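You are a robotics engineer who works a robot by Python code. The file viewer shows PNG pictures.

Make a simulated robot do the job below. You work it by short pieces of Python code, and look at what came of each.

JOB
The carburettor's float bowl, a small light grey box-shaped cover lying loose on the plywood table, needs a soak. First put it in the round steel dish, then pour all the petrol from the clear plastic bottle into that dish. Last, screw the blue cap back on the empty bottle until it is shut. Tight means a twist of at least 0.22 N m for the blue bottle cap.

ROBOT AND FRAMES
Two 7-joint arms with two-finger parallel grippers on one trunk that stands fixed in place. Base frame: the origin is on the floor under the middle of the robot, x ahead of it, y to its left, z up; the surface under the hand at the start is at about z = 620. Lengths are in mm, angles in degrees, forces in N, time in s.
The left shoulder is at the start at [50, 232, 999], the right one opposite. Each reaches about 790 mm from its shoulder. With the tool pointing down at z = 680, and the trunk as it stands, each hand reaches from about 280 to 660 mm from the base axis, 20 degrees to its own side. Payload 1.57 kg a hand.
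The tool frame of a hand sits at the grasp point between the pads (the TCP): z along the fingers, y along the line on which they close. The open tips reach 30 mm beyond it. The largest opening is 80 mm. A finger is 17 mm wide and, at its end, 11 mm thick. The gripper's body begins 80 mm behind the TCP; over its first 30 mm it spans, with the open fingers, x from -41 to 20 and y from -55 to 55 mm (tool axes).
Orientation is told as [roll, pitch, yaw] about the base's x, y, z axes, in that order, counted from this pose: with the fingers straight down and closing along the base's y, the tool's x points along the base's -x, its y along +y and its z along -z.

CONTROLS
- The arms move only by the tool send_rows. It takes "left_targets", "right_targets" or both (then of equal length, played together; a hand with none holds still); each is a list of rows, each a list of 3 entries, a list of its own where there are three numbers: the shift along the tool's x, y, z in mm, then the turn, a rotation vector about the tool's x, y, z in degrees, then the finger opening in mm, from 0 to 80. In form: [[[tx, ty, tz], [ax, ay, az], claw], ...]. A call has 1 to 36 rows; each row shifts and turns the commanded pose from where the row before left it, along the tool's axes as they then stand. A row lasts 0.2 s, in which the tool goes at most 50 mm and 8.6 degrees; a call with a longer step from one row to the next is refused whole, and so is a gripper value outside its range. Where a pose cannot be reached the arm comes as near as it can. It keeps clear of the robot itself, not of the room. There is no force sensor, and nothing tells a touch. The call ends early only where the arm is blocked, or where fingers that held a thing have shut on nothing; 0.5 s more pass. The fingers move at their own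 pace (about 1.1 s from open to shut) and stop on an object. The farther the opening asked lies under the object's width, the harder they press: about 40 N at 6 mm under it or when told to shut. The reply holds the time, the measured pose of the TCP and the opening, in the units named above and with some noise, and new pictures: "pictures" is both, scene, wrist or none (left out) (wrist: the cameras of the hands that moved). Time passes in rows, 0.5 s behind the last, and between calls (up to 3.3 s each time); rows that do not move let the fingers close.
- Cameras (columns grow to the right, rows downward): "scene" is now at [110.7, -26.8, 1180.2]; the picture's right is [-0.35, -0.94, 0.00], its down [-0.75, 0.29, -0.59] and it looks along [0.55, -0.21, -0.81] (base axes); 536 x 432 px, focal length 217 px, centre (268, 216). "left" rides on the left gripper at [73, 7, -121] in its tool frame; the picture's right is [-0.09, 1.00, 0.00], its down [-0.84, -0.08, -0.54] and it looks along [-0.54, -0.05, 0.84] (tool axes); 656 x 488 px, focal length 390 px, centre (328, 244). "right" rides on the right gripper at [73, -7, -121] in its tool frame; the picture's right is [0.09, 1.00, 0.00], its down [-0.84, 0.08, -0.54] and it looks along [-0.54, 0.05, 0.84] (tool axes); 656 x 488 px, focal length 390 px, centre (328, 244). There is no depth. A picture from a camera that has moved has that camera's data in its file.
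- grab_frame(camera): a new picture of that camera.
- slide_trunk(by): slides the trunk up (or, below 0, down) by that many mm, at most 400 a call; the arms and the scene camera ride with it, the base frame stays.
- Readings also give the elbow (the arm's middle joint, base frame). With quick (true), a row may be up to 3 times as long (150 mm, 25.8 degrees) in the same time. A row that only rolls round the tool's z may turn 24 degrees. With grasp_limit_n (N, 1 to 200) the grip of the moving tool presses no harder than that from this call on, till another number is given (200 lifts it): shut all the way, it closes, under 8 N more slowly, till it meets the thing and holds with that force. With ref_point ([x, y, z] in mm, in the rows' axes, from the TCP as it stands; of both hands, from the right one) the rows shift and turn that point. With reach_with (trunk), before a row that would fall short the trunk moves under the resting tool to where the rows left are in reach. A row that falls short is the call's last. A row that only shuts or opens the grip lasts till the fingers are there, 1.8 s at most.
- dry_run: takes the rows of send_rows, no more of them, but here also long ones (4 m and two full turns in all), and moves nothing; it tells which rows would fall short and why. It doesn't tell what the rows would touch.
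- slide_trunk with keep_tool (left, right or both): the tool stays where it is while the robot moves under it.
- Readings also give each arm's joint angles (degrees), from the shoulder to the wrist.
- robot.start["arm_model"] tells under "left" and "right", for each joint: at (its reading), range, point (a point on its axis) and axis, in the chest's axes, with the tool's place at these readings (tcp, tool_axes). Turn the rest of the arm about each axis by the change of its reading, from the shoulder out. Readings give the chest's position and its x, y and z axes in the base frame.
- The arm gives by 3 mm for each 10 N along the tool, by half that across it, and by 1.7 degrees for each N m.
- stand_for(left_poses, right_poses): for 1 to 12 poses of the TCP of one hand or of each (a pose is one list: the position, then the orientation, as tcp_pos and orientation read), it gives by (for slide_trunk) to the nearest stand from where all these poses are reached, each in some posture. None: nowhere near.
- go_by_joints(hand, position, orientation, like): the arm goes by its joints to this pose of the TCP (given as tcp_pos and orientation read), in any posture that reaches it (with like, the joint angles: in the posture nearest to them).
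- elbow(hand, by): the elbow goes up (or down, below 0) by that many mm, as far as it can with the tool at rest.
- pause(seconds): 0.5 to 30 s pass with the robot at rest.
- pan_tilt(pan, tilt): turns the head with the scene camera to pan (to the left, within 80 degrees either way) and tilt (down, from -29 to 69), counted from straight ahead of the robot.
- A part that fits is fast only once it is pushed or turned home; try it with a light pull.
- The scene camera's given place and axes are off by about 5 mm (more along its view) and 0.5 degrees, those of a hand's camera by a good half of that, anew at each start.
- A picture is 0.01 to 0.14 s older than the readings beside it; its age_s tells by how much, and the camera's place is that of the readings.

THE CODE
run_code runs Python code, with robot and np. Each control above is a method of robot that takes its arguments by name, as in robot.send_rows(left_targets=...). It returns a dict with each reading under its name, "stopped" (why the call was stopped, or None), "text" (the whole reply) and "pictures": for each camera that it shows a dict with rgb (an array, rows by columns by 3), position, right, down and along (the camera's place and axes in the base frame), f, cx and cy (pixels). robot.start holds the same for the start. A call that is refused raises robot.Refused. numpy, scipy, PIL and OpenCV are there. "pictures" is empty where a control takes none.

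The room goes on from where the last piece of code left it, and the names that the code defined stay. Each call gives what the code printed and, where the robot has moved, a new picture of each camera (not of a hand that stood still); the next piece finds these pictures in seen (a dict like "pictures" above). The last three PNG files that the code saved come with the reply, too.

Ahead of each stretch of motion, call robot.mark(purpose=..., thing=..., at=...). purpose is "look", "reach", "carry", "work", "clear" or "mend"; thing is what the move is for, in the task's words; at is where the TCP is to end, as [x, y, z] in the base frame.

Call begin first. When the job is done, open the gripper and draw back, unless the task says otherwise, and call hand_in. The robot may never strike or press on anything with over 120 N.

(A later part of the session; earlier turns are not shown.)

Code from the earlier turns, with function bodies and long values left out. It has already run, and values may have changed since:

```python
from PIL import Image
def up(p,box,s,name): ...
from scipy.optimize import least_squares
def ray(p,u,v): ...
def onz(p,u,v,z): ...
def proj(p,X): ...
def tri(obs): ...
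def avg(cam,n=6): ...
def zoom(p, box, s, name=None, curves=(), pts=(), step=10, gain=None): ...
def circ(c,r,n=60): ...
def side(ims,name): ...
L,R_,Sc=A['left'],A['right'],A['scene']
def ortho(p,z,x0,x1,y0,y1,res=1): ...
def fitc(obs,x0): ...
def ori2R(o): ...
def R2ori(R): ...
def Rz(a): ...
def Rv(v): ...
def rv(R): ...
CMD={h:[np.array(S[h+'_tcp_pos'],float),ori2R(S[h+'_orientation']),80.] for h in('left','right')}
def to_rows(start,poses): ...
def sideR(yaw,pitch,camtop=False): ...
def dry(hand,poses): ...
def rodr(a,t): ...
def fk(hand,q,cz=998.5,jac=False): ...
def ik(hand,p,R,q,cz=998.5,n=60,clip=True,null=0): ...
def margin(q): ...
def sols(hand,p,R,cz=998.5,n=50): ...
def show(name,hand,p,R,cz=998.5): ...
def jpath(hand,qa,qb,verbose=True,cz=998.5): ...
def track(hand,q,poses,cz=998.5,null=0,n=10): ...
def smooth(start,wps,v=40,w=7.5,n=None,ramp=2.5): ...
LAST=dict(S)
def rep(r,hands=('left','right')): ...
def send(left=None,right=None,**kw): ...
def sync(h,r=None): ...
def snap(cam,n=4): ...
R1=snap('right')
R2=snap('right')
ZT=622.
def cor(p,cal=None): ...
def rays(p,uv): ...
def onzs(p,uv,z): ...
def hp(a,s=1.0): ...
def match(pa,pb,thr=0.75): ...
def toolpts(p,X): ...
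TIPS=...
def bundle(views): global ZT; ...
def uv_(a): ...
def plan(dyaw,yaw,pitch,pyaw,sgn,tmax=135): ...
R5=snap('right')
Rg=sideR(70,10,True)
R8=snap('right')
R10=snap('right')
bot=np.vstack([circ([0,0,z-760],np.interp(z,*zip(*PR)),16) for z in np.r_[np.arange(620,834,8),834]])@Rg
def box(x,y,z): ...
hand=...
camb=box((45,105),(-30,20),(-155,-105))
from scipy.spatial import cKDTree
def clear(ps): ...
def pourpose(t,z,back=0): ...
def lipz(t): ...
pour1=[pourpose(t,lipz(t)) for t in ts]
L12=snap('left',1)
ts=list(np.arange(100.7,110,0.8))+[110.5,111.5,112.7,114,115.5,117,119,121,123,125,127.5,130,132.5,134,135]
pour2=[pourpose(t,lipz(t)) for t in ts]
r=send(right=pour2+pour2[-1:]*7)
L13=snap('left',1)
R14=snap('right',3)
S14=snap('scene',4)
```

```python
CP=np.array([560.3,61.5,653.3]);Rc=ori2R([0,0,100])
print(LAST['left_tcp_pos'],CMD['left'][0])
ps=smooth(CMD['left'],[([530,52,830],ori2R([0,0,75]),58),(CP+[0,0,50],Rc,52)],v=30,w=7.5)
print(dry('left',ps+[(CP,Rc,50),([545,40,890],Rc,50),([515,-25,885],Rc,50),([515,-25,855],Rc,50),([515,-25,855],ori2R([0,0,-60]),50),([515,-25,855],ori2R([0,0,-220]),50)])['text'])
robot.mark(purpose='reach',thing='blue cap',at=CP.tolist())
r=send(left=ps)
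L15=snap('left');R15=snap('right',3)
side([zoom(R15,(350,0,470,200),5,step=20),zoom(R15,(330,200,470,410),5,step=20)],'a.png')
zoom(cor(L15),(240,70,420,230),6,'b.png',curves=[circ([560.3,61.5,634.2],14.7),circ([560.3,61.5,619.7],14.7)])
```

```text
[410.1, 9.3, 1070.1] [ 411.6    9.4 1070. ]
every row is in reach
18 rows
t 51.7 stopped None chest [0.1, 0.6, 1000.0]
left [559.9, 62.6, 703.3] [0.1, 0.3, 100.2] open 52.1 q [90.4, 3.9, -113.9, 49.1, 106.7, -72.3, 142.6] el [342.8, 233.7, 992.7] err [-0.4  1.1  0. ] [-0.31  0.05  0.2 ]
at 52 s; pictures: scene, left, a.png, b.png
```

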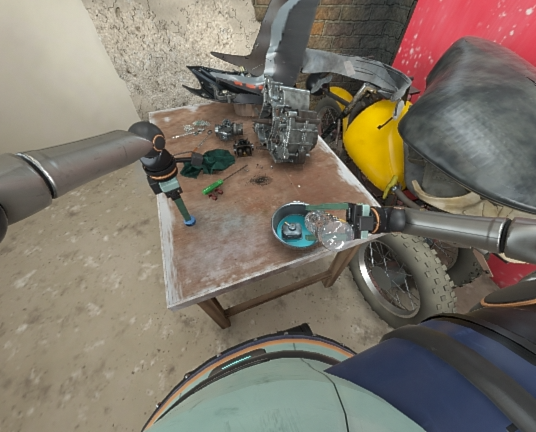

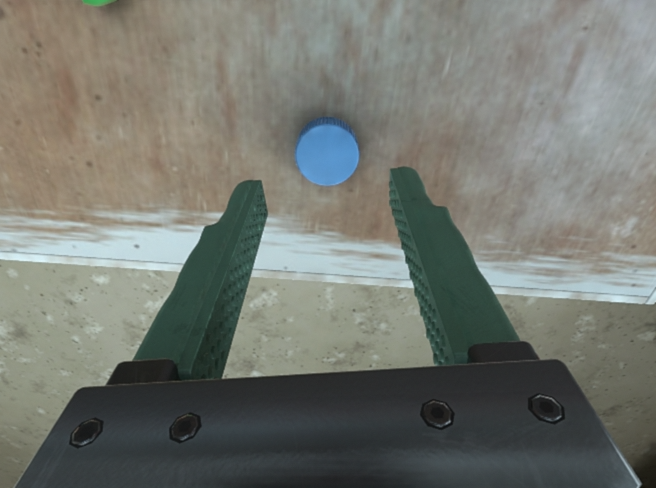

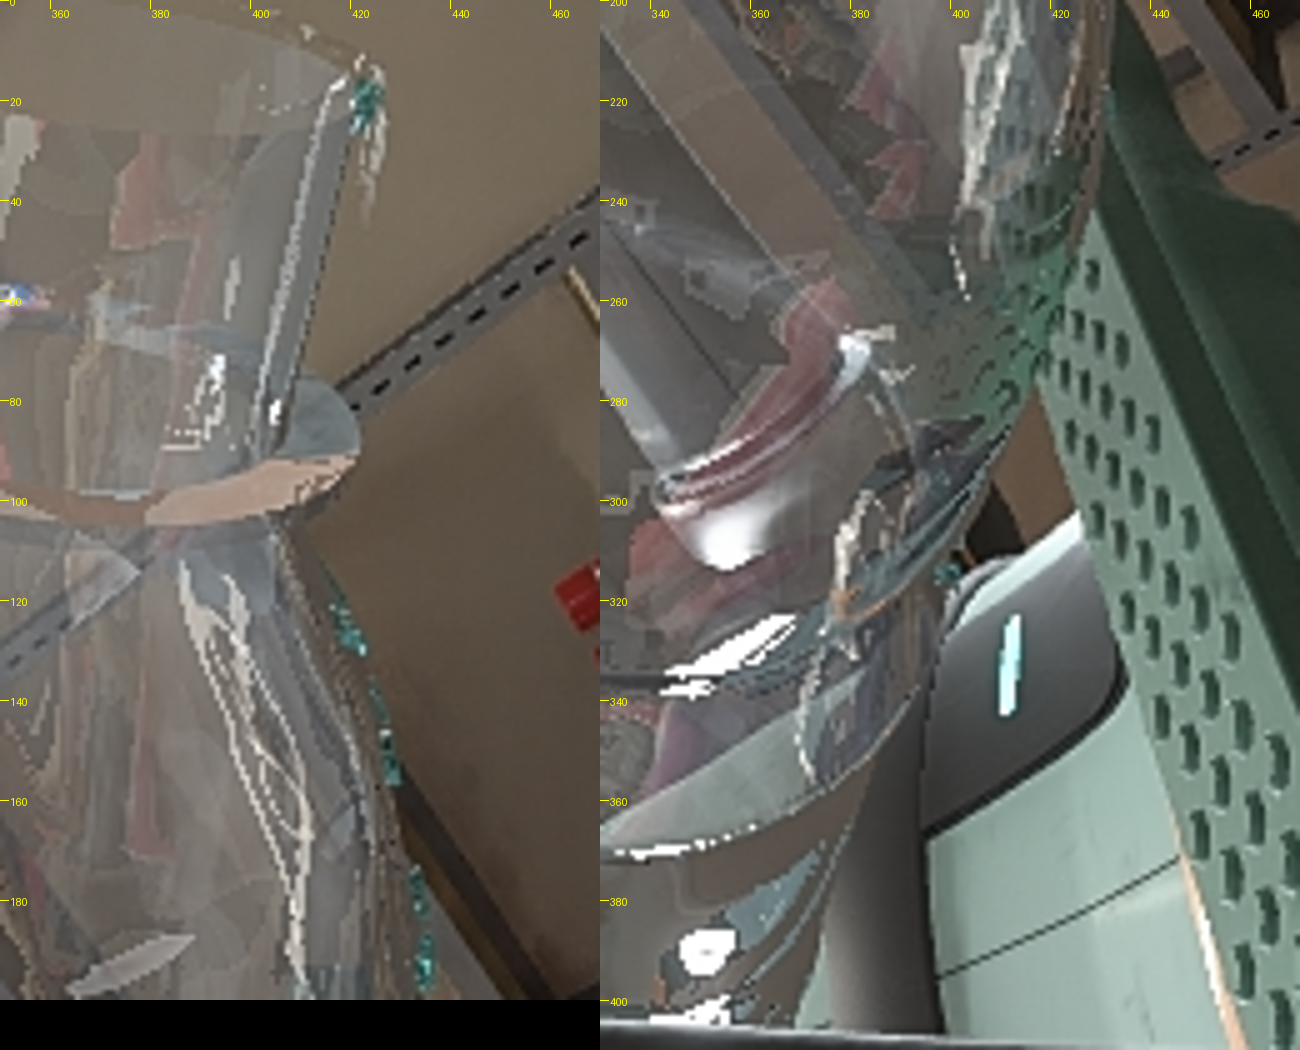

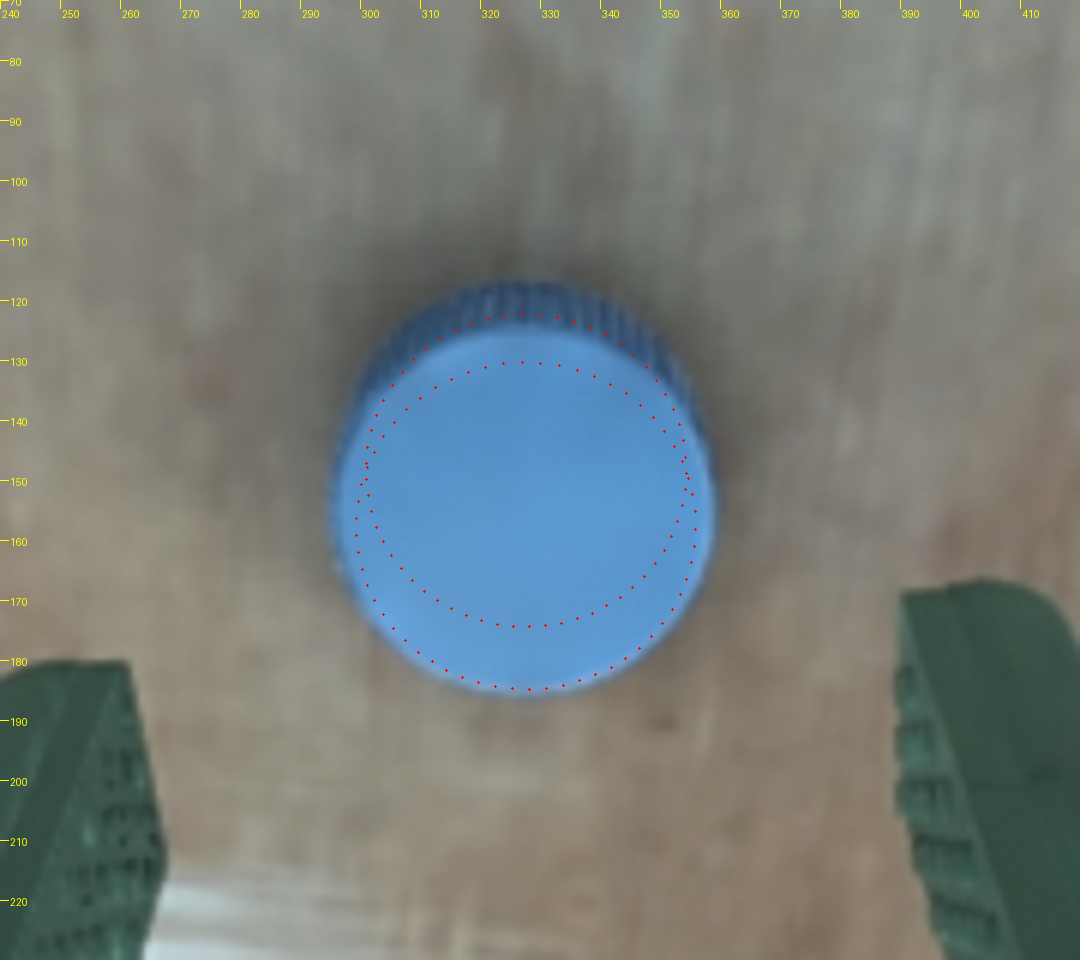

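```python
TIPS[1]=(L15,[[8.5,-26,30],[8.5,26,30],[-8.5,-26,30],[-8.5,26,30]],[[261.5,180],[390,168.3],[268,214],[389.3,203]])
bundle([L,R_,Sc,R1,R2,R5,R8,L15])
l15,r8,l,r10=[cor(p) for p in(L15,R8,L,R10)]
print(tri([(l15,327.6,153.8),(r8,336.5,221),(l,370.9,164.4),(cor(R_),615,183.3)]))
top=[(240+x/6,70+y/6) for x,y in[(331,510),(718,510),(527,698),(527,321),(385,640),(665,640),(395,378),(660,375)]]
for z in(633,634.2,635.5):
    s=least_squares(lambda x:[np.linalg.norm(onz(l15,u,v,z)[:2]-x[:2])-x[2] for u,v in top],[560,60,16]);print(z,s.x.round(1),s.fun.round(1))
c=s.x
side([zoom(r10,(305,255,365,315),12,curves=[circ([c[0],c[1],z],c[2],40) for z in(634.2,ZT)]),zoom(r8,(310,200,365,250),12,curves=[circ([c[0],c[1],z],c[2],40) for z in(634.2,ZT)])],'a.png')
```

```text
{'left': array([ 0.28,  2.5 , -2.21,  0.12, -0.15, -0.06]), 'right': array([-3.2 , -3.35, -2.51,  0.07, -0.23,  0.13]), 'scene': array([ 0.72, -0.4 ,  9.66,  0.1 , -0.16, -0.11])} ZT 620.3 +- 0.2 [ 1.5 -2.9]
[0.35, 0.34, 0.55, 1.08, 1.28, 1.01, 0.55, 0.29, 0.6, 1.38, 0.75, 0.66, 0.68, 1.3, 0.42, 0.21, 0.44, 0.29, 0.97, 0.09, 0.45, 0.22, 0.3]
[[2.4, -0.1], [-2.6, -0.0], [2.6, -0.4], [-3.0, 1.6]]
[[2.9, -1.3], [-2.9, -0.2], [3.2, -0.2], [-1.7, 1.4]]
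(array([559.8,  60.1, 634.6]), [array([0.5, 2.1]), array([0.3, 0.2]), array([-0.3,  0.2]), array([-0.1, -0.2])])
633 [560.   61.1  16.7] [ 0.1 -0.1  0.   0.2  0.1 -0.1 -0.3  0.1]
634.2 [560.   60.6  16.6] [ 0.1 -0.1  0.   0.2  0.1 -0.1 -0.3  0.1]
635.5 [560.   60.2  16.5] [ 0.1 -0.1  0.   0.2  0.1 -0.1 -0.3  0.1]
at 52 s; pictures: a.png
```

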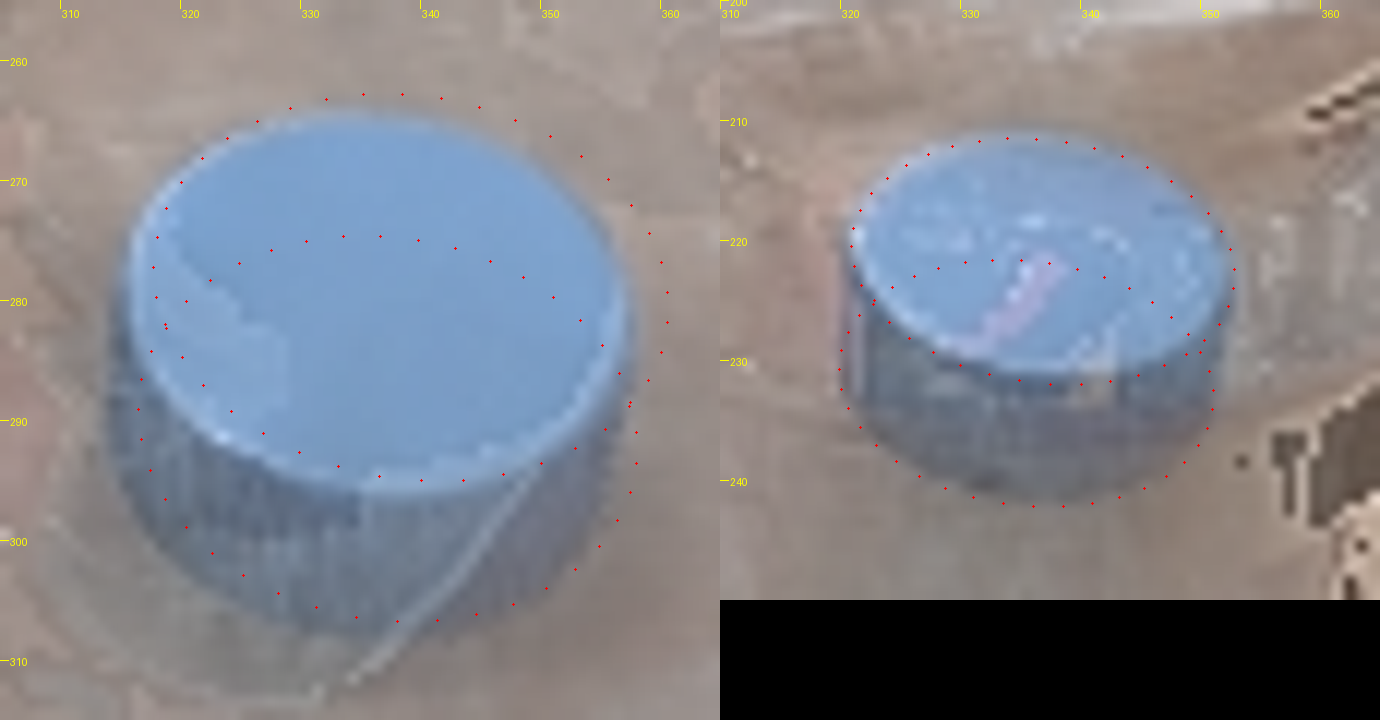

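```python
CP=np.array([560.2,59.7,652.6])
robot.mark(purpose='reach',thing='blue cap',at=CP.tolist())
r=send(left=smooth(CMD['left'],[(CP,Rc,50)],v=14))
L16=snap('left');zoom(cor(L16),(240,130,420,290),6,'b.png',curves=[circ([560,60.5,634.7],16.4),circ([560,60.5,620.3],16.4)])
```

```text
7 rows
t 53.4 stopped None chest [0.1, 0.6, 1000.0]
left [559.8, 58.4, 651.6] [0.0, 0.4, 99.9] open 49.3 q [83.8, 1.0, -114.0, 42.5, 104.2, -69.0, 140.1] el [340.8, 218.8, 959.5] err [-0.4 -1.3 -1. ] [-0.39 -0.07 -0.1 ]
at 53 s; pictures: scene, left, b.png
```

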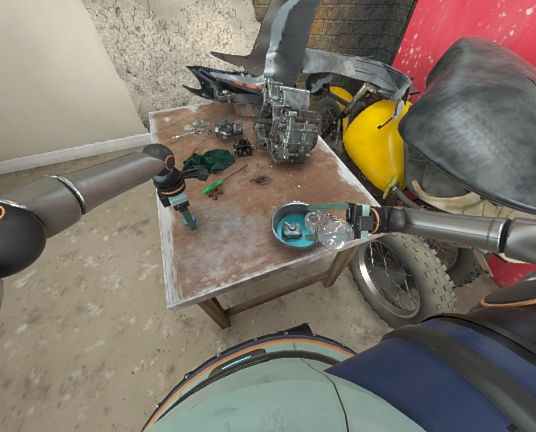

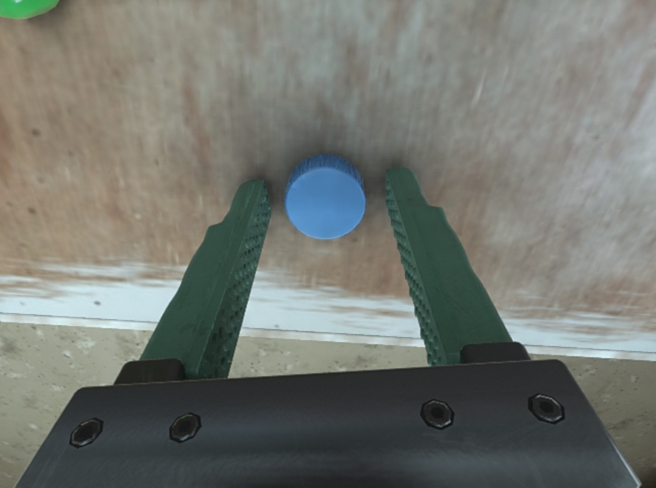

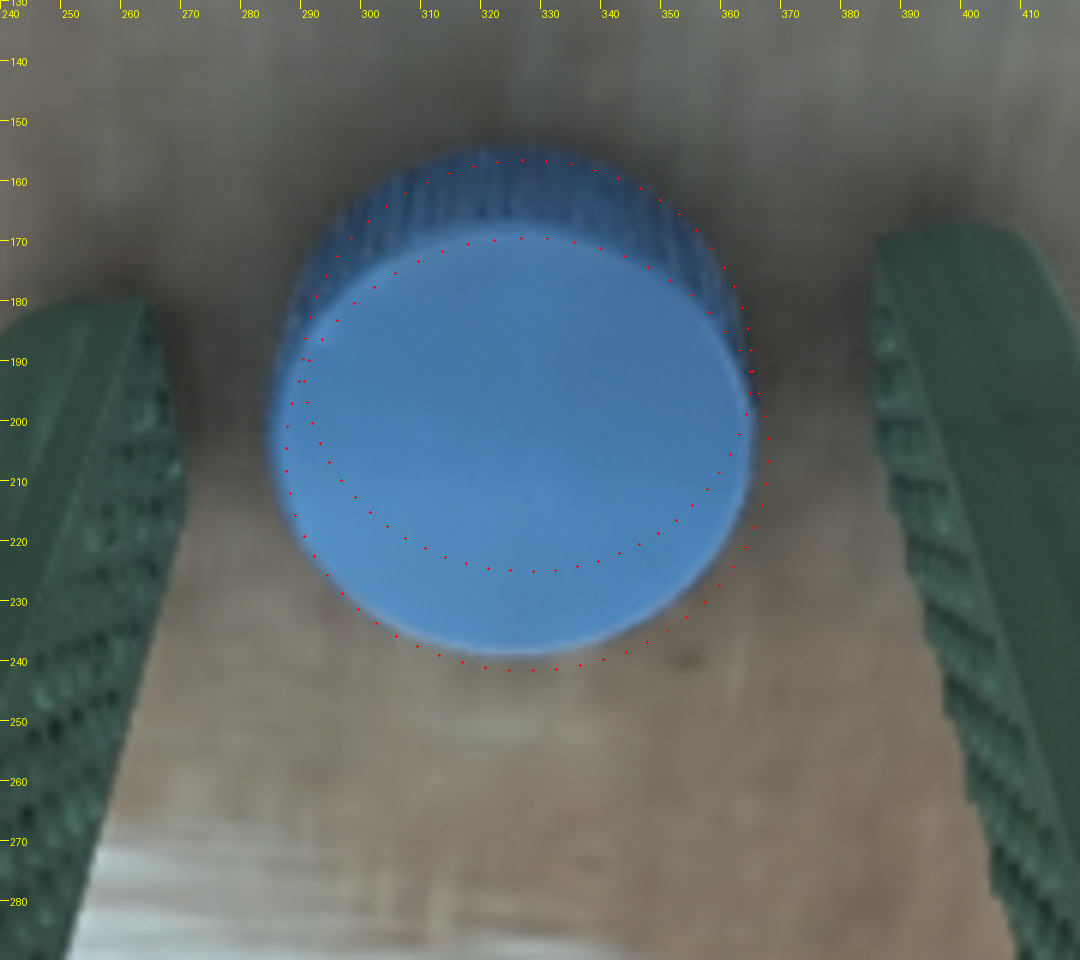

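```python
r=send(left=[(CP,Rc,0)],grasp_limit_n=20)
L17=snap('left')
def bluemask(p):
    a=p['rgb'].astype(float);return (a[...,2]-a[...,0])/(a[...,2]+a[...,0]+10)
zoom(cor(L17),(240,130,420,290),6,'b.png',curves=[circ([*r['left_tcp_pos'][:2],634.7],16.4),circ([*r['left_tcp_pos'][:2],620.3],16.4)])
BP=np.array([505,-22,760.3])
back=smooth(CMD['right'],[pourpose(115,700),pourpose(95,716),pourpose(78,742),(np.array([362,-224,795]),Rv(uv_(70)*50)@Rg,0),(np.array([446,-126,830]),Rv(uv_(70)*15)@Rg,0),(BP+[-3,-4,42],Rg,0),(BP+[0,0,4],Rg,0)],v=28,w=7.5)+[(BP+[0,0,1.5],Rg,0),(BP,Rg,0)]
print(len(back),clear(back));print(dry('right',back)['text'])
```

```text
1 rows
t 54.5 stopped None chest [0.1, 0.6, 1000.0]
left [559.8, 58.4, 651.4] [0.0, 0.4, 99.9] open 31.6 q [83.8, 1.0, -114.0, 42.5, 104.2, -69.0, 140.1] el [340.8, 218.8, 959.5] err [-0.4 -1.3 -1.2] [-0.39 -0.07 -0.1 ]
27 [[43, 41, 28], [44, 41, 32], [44, 38, 40], [42, 33, 41], [39, 28, 45], [38, 24, 51], [39, 23, 61], [41, 25, 73], [44, 27, 83], [51, 35, 96], [57, 56, 117], [57, 62, 141], [45, 71, 160], [29, 83, 176], [20, 98, 192], [20, 113, 207], [23, 122, 217], [28, 126, 222], [41, 126, 222], [62, 127, 219], [58, 129, 216], [49, 123, 210], [26, 100, 189], [10, 83, 173], [4, 78, 168], [2, 75, 165], [0, 74, 164]]
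every row is in reach
at 55 s; pictures: scene, left, b.png
```

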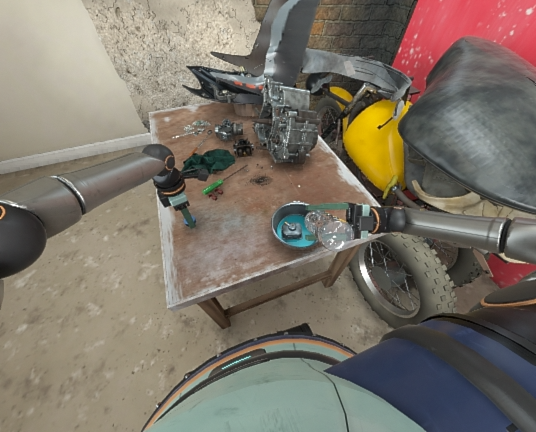

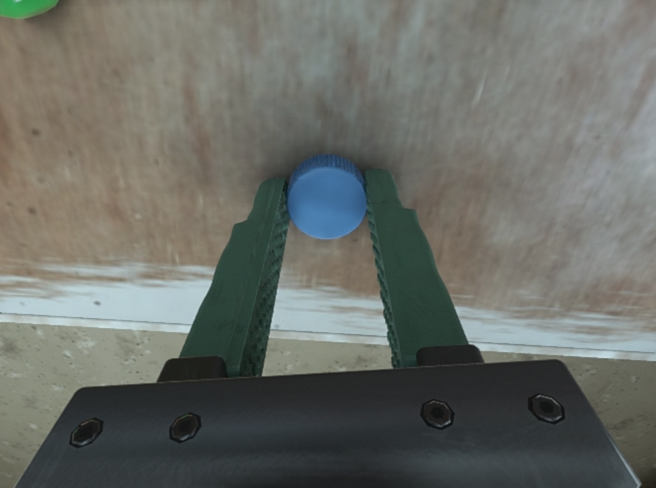

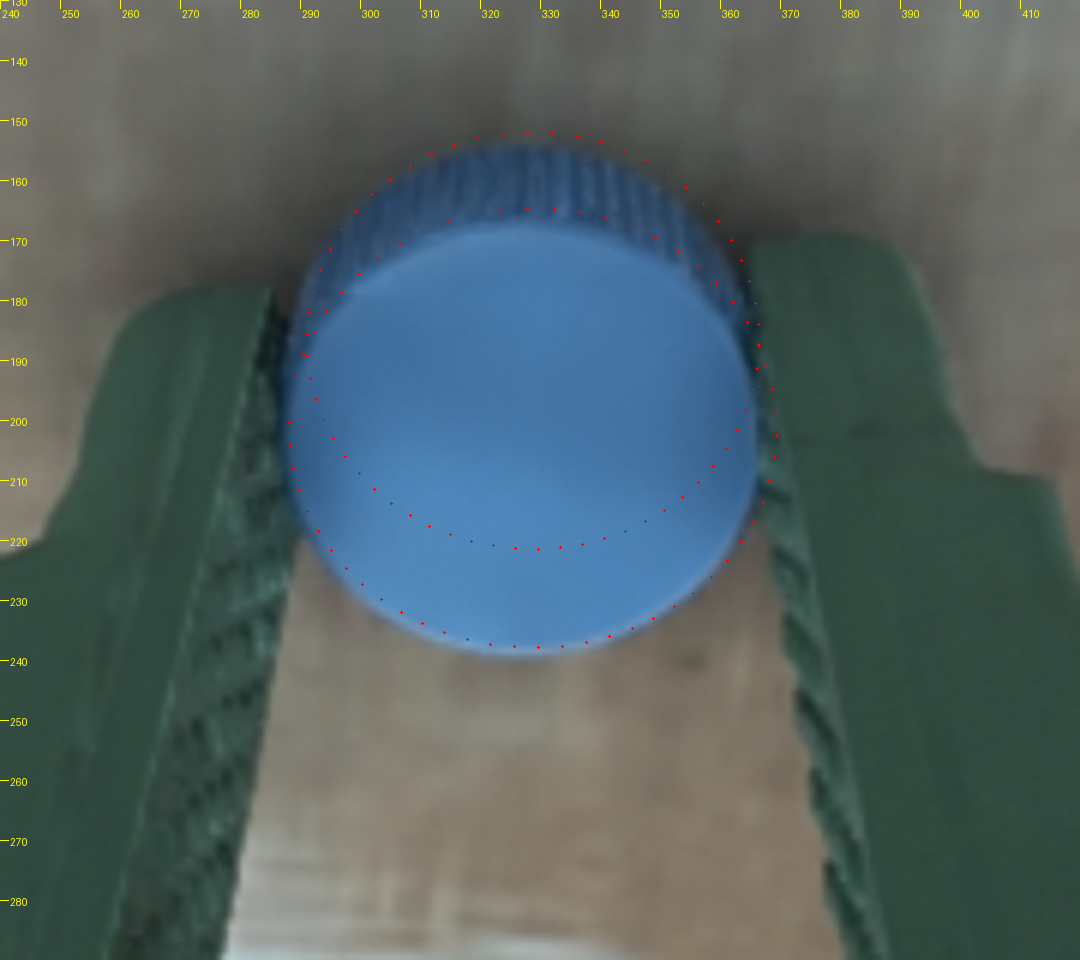

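```python
HV=np.array([505,-22,882.])
up_=smooth(CMD['left'],[(CP+[0,0,60],Rc,0),([545,48,850],Rc,0),([525,14,890],Rc,0),(HV,Rc,0)],n=31)
lh=np.vstack([box((-17,17),(-30,30),(-80,32)),box((-41,22),(-60,60),(-135,-80)),box((45,105),(-20,30),(-155,-105))])
bk=back+back[-1:]*4
print([round(cKDTree(a[0]+lh@a[1].T).query(b[0]+np.vstack([bot,hand,camb])@b[1].T)[0].min()) for a,b in zip(up_,bk)])
print(dry('left',up_)['text'])
robot.mark(purpose='carry',thing='empty bottle and blue cap',at=BP.tolist())
r=send(left=up_,right=back)
L18=snap('left');R18=snap('right');S18=snap('scene',6)
M=np.array([505,-22.])
cs=[circ([*M,834.2],12.9),circ([*M,819.3],16.8)]
zoom(cor(L18),(240,70,420,250),6,'a.png',curves=cs);zoom(cor(R18),(280,0,440,130),7,'b.png',curves=cs)
```

```text
[239, 241, 246, 251, 257, 262, 266, 266, 266, 260, 247, 233, 219, 200, 175, 150, 124, 99, 80, 71, 55, 26, 21, 17, 20, 22, 23, 22, 19, 17, 16]
every row is in reach
31 rows
t 61.0 stopped None chest [-0.4, -0.0, 997.4]
left [503.9, -21.8, 883.1] [0.0, 0.3, 99.9] open 31.7 q [110.1, -1.8, -105.8, 57.0, 115.8, -87.8, 155.4] el [324.5, 203.0, 1093.8] err [-1.1  0.2  1.1] [-0.3  -0.05 -0.1 ]
right [505.8, -21.5, 759.0] [-0.8, 80.3, -110.8] open 59.2 q [37.7, 36.0, -53.8, 90.7, -59.2, 30.2, -73.0] el [212.7, -390.2, 809.6] err [ 0.8  0.5 -1.3] [ 0.33  0.02 -0.01]
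at 61 s; pictures: scene, right, left, a.png, b.png
```

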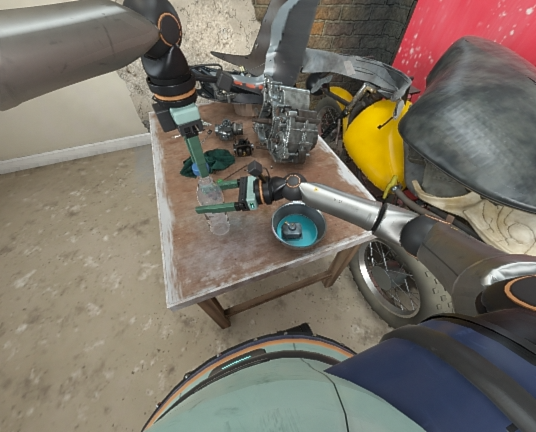

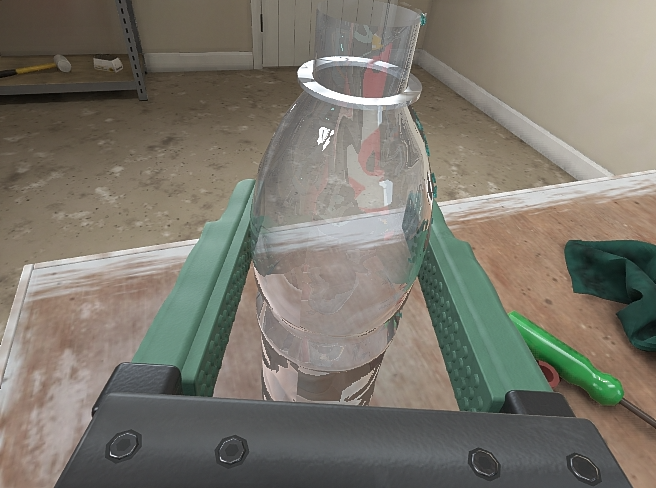

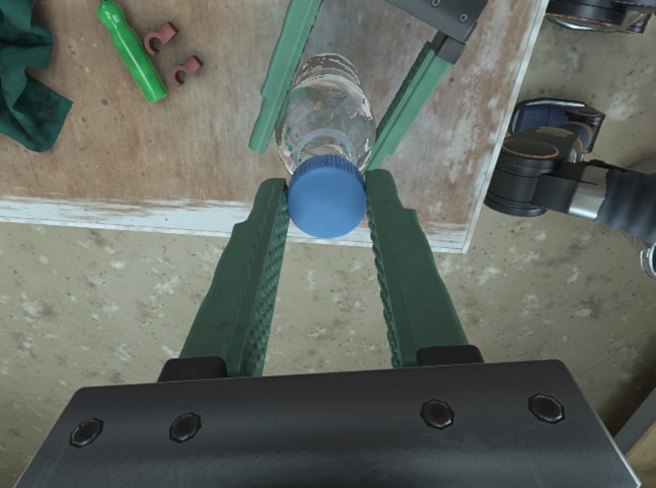

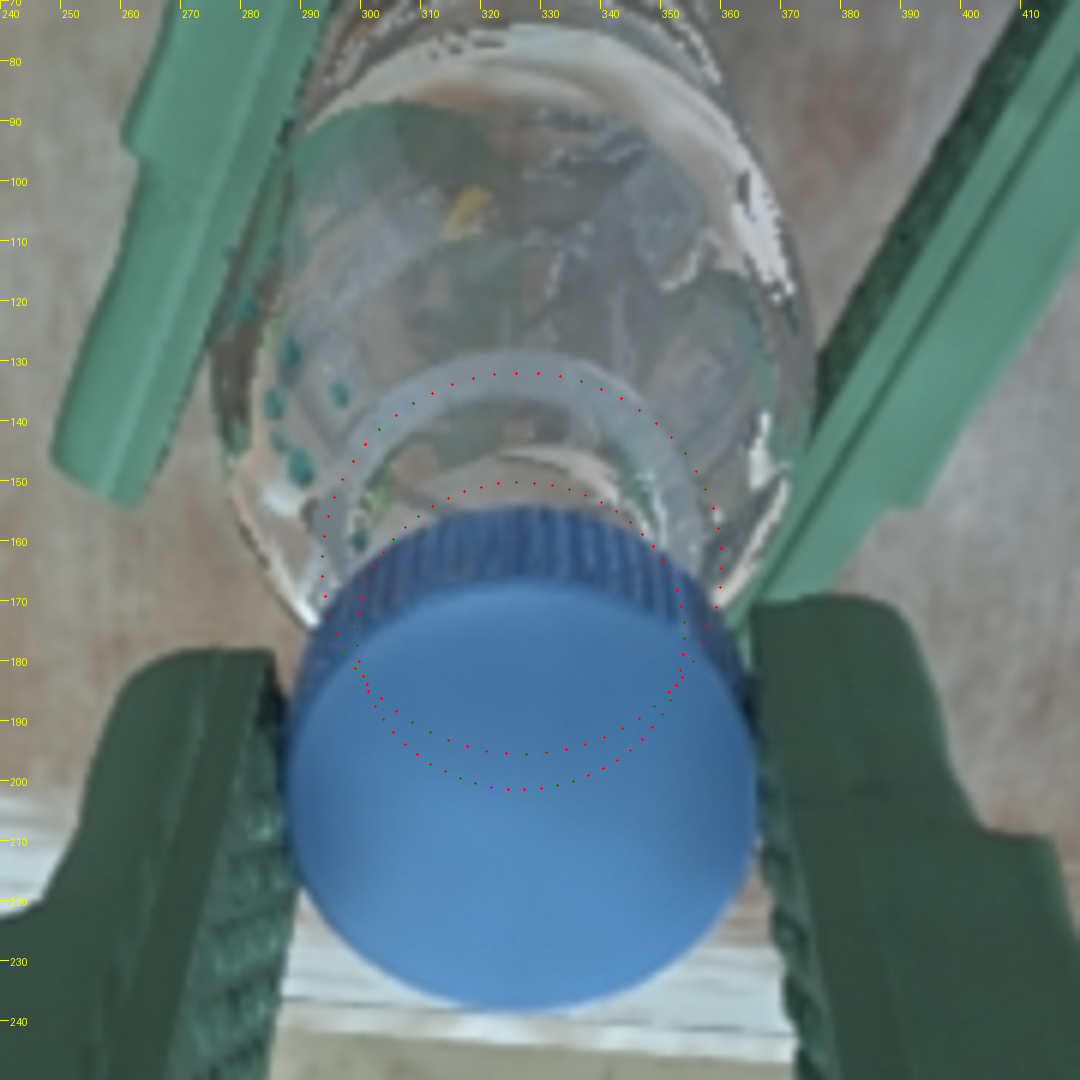

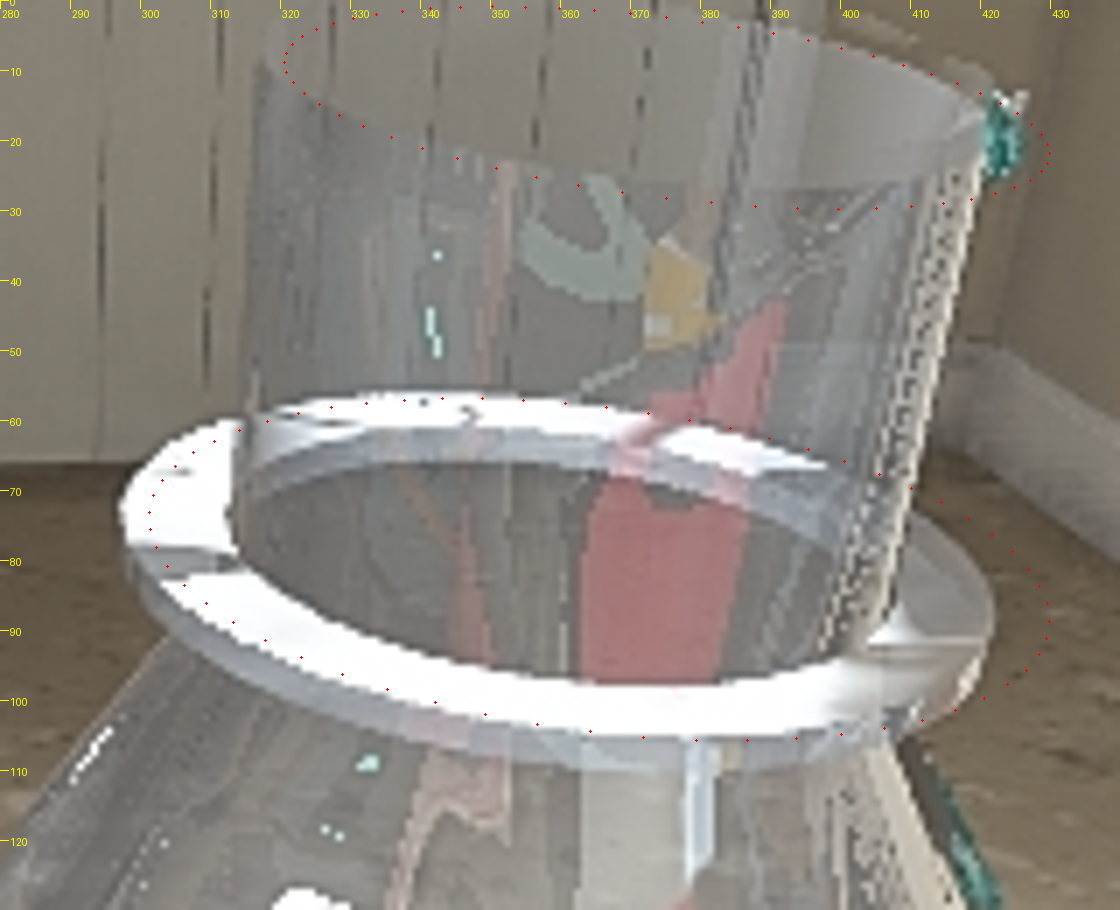

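```python
robot.mark(purpose='carry',thing='blue cap',at=[506.4,-24,856])
r=send(left=smooth(CMD['left'],[([506.5,-23.8,868],Rc,0)],v=6))
L19=snap('left');R19=snap('right');S19=snap('scene',6)
def capc(r):return np.array(r['left_tcp_pos'])+ori2R(r['left_orientation'])@[-1.0,-0.3,31.1]
c=capc(r);print(c)
zoom(cor(L19),(265,115,395,215),8,'a.png',curves=[circ([*c[:2],819.3],16.8),circ(c,16.3)]);zoom(cor(R19),(280,0,460,130),6,'b.png',curves=[circ(c,16.3)])
zoom(cor(S19),(180,150,240,240),10,'c.png',curves=[circ(c,16.3,20),circ([*c[:2],819.3],16.8,20)])
```

```text
5 rows
t 62.2 stopped None chest [-0.4, 0.1, 997.4]
left [505.0, -24.3, 869.4] [0.1, 0.3, 99.9] open 31.7 q [108.6, -2.2, -106.2, 56.9, 114.9, -86.6, 155.6] el [329.6, 198.7, 1088.5] err [-1.5 -0.5  1.4] [-0.31  0.05 -0.1 ]
[505.09813125 -23.43307394 838.29471412]
at 62 s; pictures: scene, left, a.png, b.png, c.png
```

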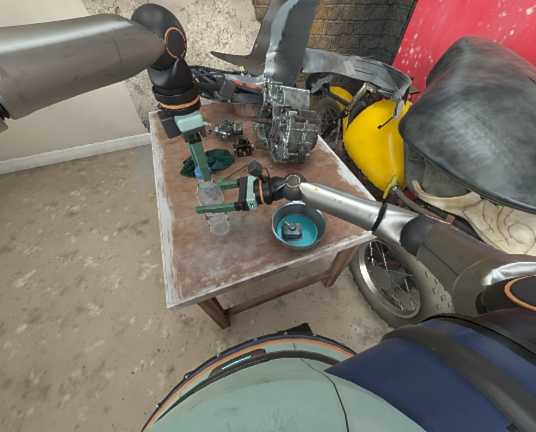

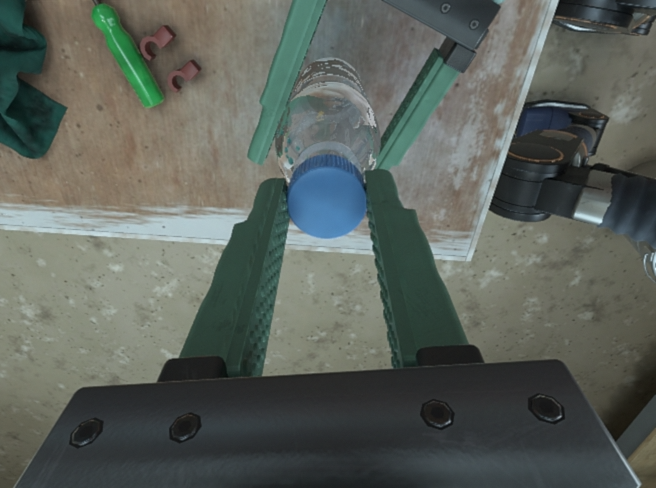

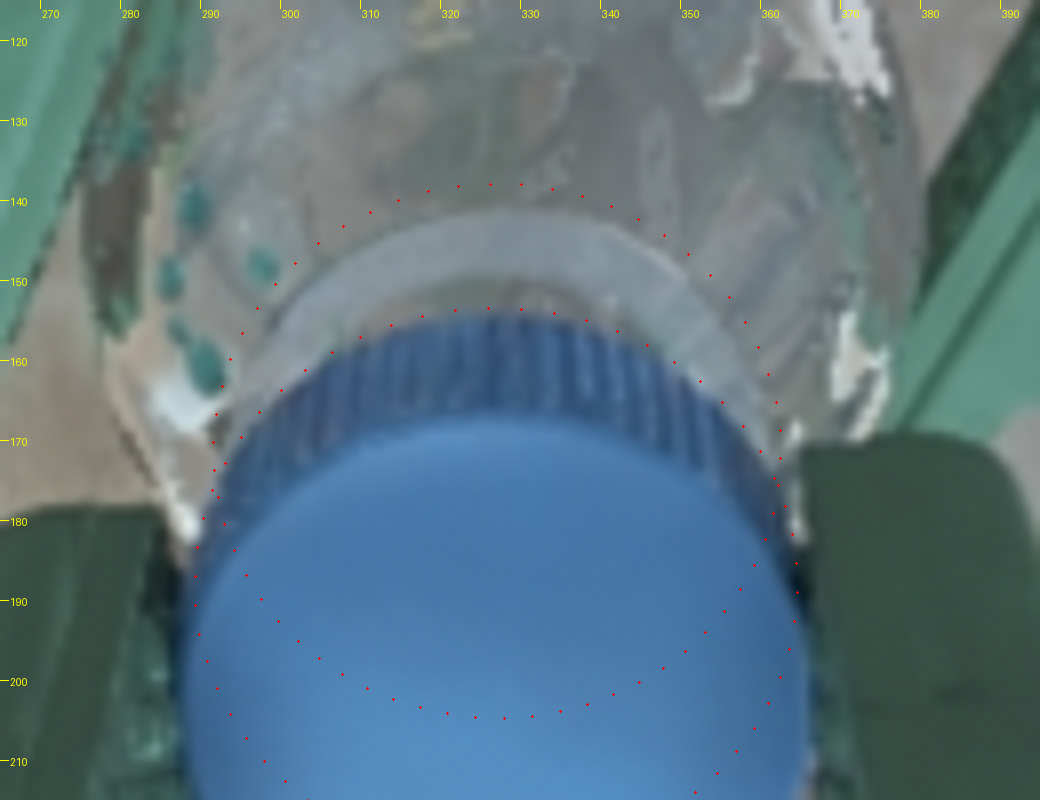

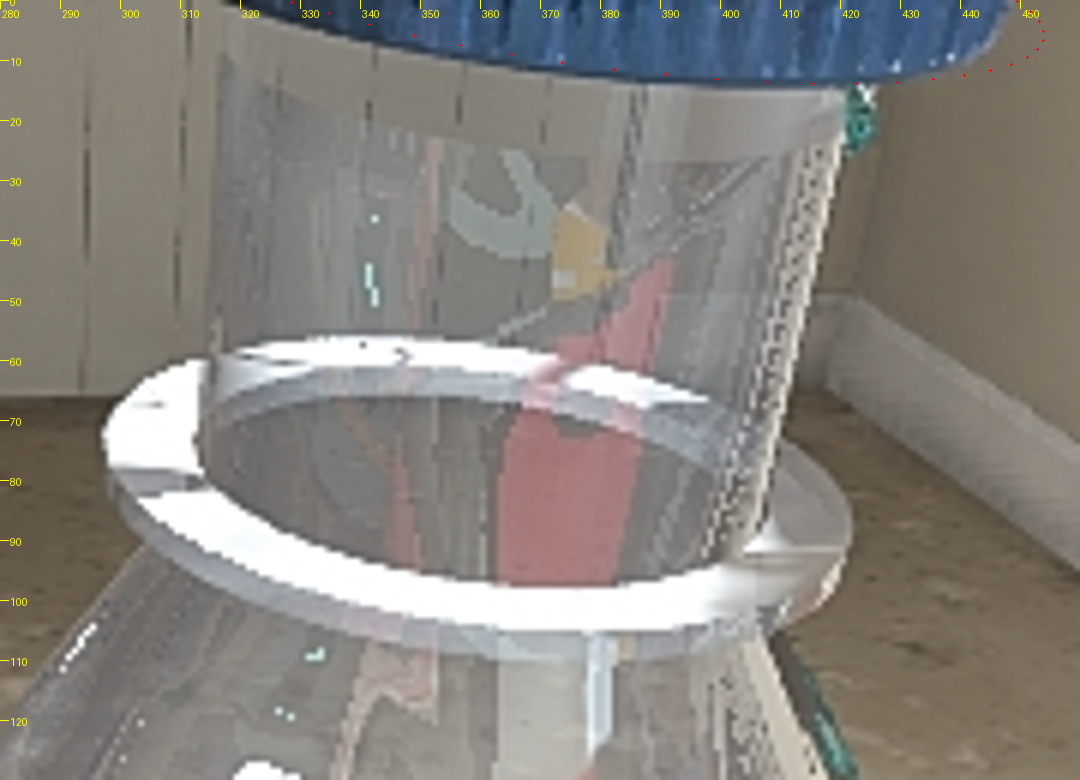

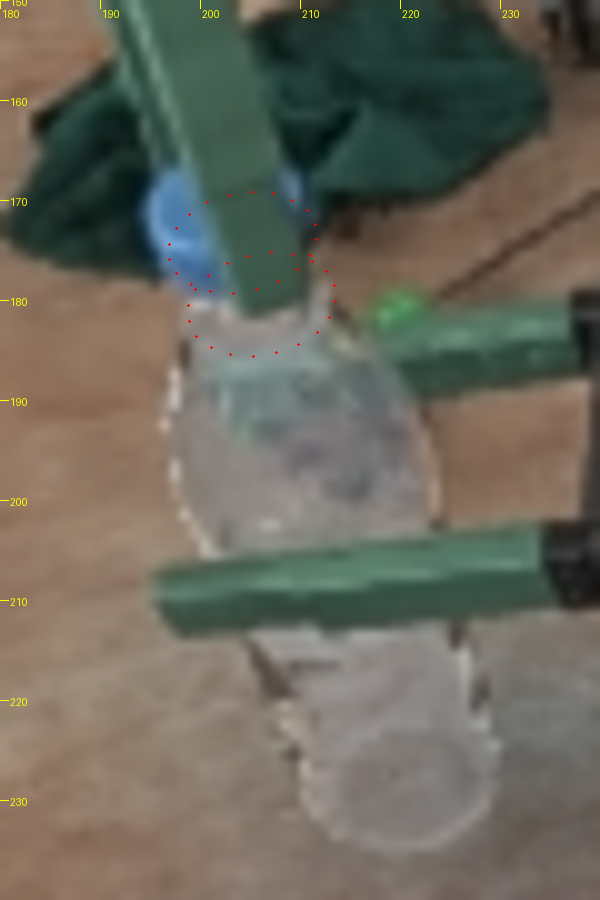

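```python
r=send(left=[([506.2,-23.1,866.5],Rc,0),([506.1,-22.9,863.5],Rc,0),([506.1,-22.9,860],Rc,0),([506.1,-22.9,857],Rc,0),([506.1,-22.9,854.5],Rc,0),([506.1,-22.9,853],Rc,0)])
rep(r,['right'])
L20=snap('left');R20=snap('right')
c=capc(r);print(c)
zoom(cor(L20),(265,115,395,255),6,'a.png',curves=[circ([*c[:2],819.3],16.5),circ(c,16.3)]);zoom(cor(R20),(260,0,480,130),6,'b.png',curves=[circ(c,16.3)])
print(r['text'])
```

```text
6 rows
t 63.6 stopped None chest [-0.7, 0.2, 997.5]
left [505.8, -22.5, 856.3] [0.0, 0.4, 99.9] open 31.7 q [107.6, -1.6, -106.5, 58.2, 114.0, -85.3, 156.2] el [331.2, 202.9, 1084.8] err [-0.3  0.4  3.3] [-0.39 -0.07 -0.1 ]
t 63.6 stopped None chest [-0.7, 0.2, 997.5]
right [505.6, -21.4, 758.8] [-0.5, 80.1, -110.4] open 59.2 q [37.7, 35.9, -53.7, 90.6, -59.2, 30.2, -73.2] el [212.7, -390.2, 809.6] err [ 0.6  0.6 -1.5] [0.12 0.05 0.09]
[505.96093665 -21.67722012 825.19377662]
clock: 63.6
left_tcp_pos: [505.8, -22.5, 856.3]
left_orientation: [0.0, 0.4, 99.9]
left_opening: 31.7
left_joint angles: [107.6, -1.6, -106.5, 58.2, 114.0, -85.3, 156.2]
left_elbow: [331.2, 202.9, 1084.8]
right_tcp_pos: [505.6, -21.4, 758.8]
right_orientation: [-0.5, 80.1, -110.4]
right_opening: 59.2
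right_joint angles: [37.7, 35.9, -53.7, 90.6, -59.2, 30.2, -73.2]
right_elbow: [212.7, -390.2, 809.6]
left joints allow a turn about the tool's z of: [330.0, -20.0]
trunk travel left (down, up): [-167.0, 276.0]
chest position: [-0.7, 0.2, 997.5]
chest axes: [[1.0, 0.0, 0.0008], [0.0, 1.0, -0.0001], [-0.0008, 0.0001, 1.0]]
head pan, tilt: [-20.7, 53.7]
at 64 s; pictures: scene, left, a.png, b.png
```

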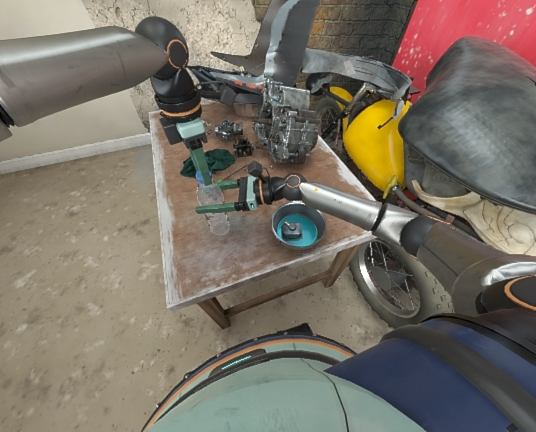

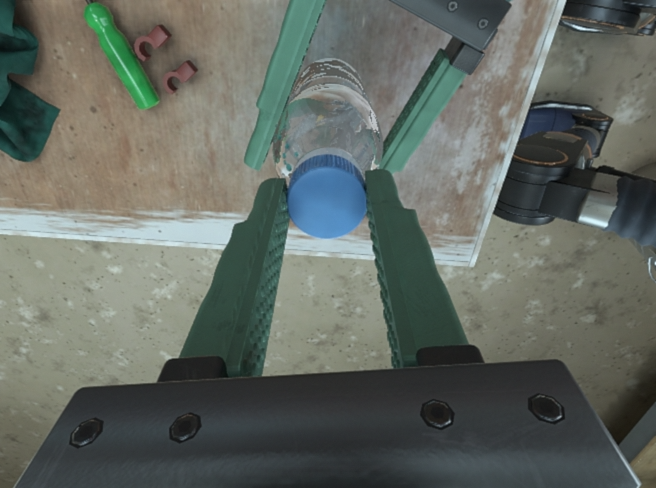

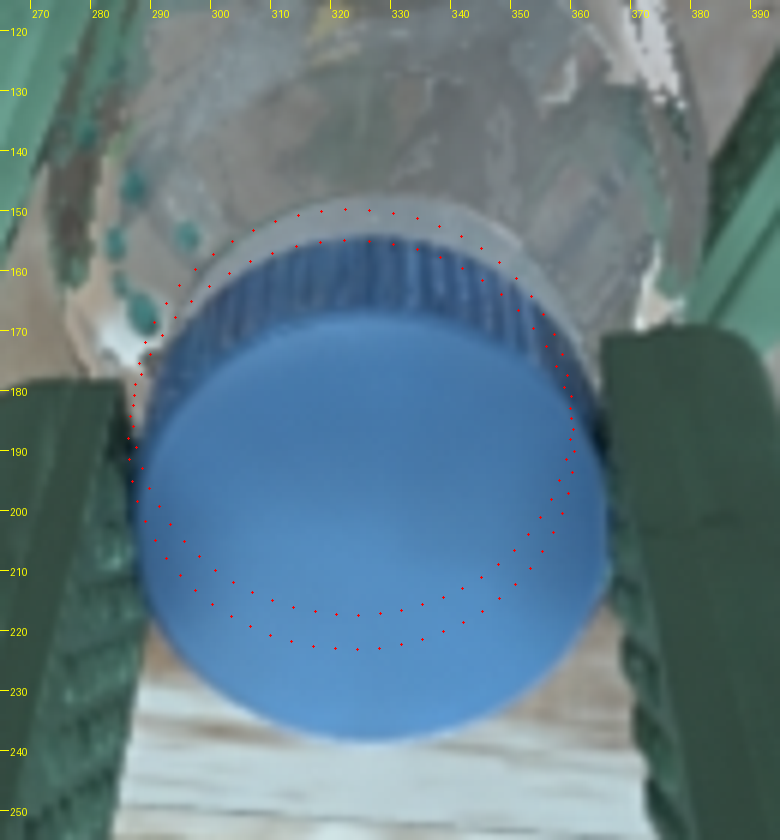

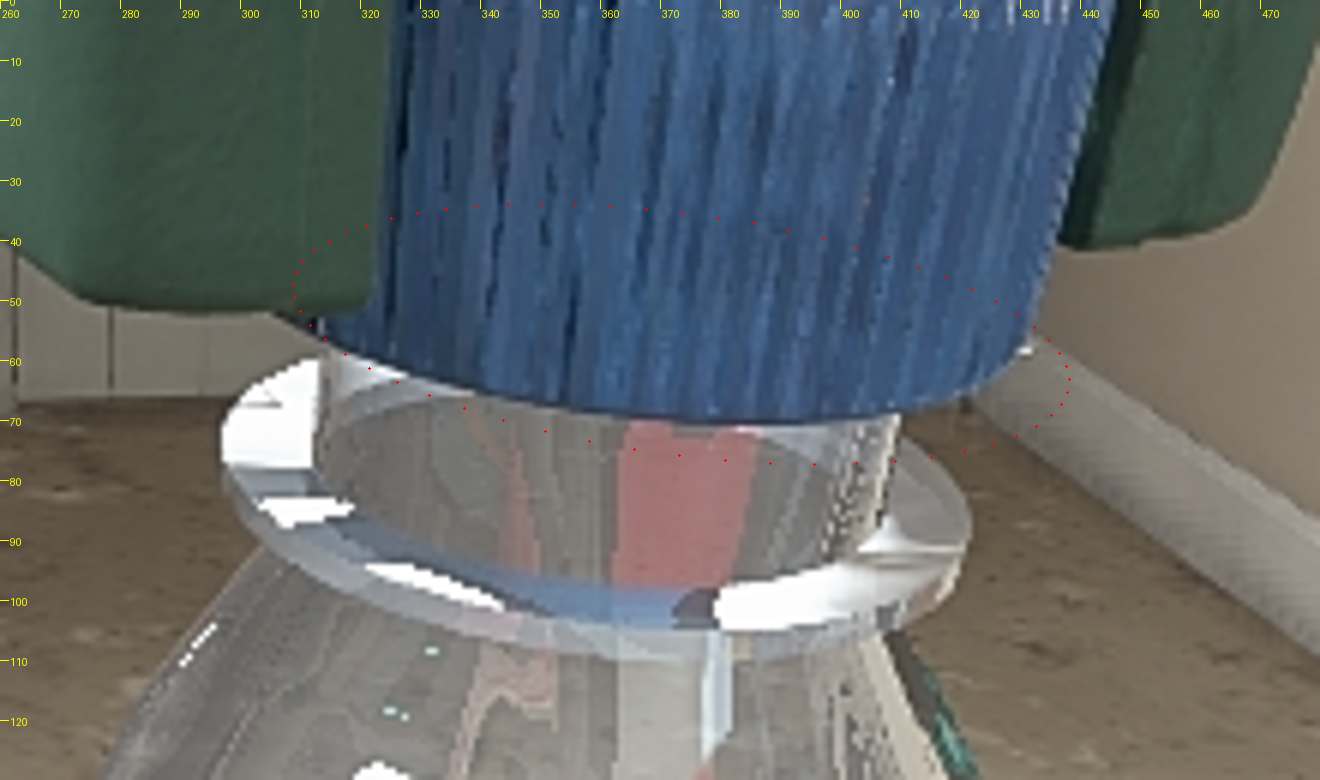

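```python
AX=np.array([506.0,-22.3,0]);LOG=[]
def screwpose(a,g=0):
    R=ori2R([0,0,100-a]);return (AX+[0,0,853-3.0*a/360]+R@[0.6,0,0],R,g)
def turn(a0,a1,step=8.4,**kw):
    n=int(np.ceil(abs(a1-a0)/step));r=send(left=[screwpose(a) for a in np.linspace(a0,a1,n+1)[1:]],**kw);rep(r,['right'])
    pl,pr=snap('left',3),snap('right',3);LOG.append((a1,pl,pr));print([x for x in r['text'].split('\n') if 'allow' in x]);return r
robot.mark(purpose='work',thing='blue cap',at=[506,-22,852])
LOG.append((0,L20,R20))
r=turn(0,200)
zoom(LOG[-1][2],(260,0,480,130),6,'b.png')
```

```text
24 rows
t 68.8 stopped None chest [-0.6, 0.8, 997.8]
left [503.3, -21.3, 856.1] [0.0, -0.1, -99.8] open 31.7 q [100.6, -0.1, -94.3, 58.6, 101.4, -91.8, -41.2] el [341.1, 207.5, 1052.1] err [-2.8  0.4  4.8] [-0.1   0.02  0.2 ]
t 68.8 stopped None chest [-0.6, 0.8, 997.8]
right [505.4, -21.2, 758.8] [0.5, 80.0, -109.6] open 59.2 q [37.7, 36.0, -53.9, 90.8, -59.5, 29.9, -73.0] el [208.1, -392.7, 812.0] err [ 0.4  0.8 -1.5] [-0.03 -0.08 -0.09]
["left joints allow a turn about the tool's z of: [130.0, -220.0]"]
at 69 s; pictures: scene, left, b.png
```

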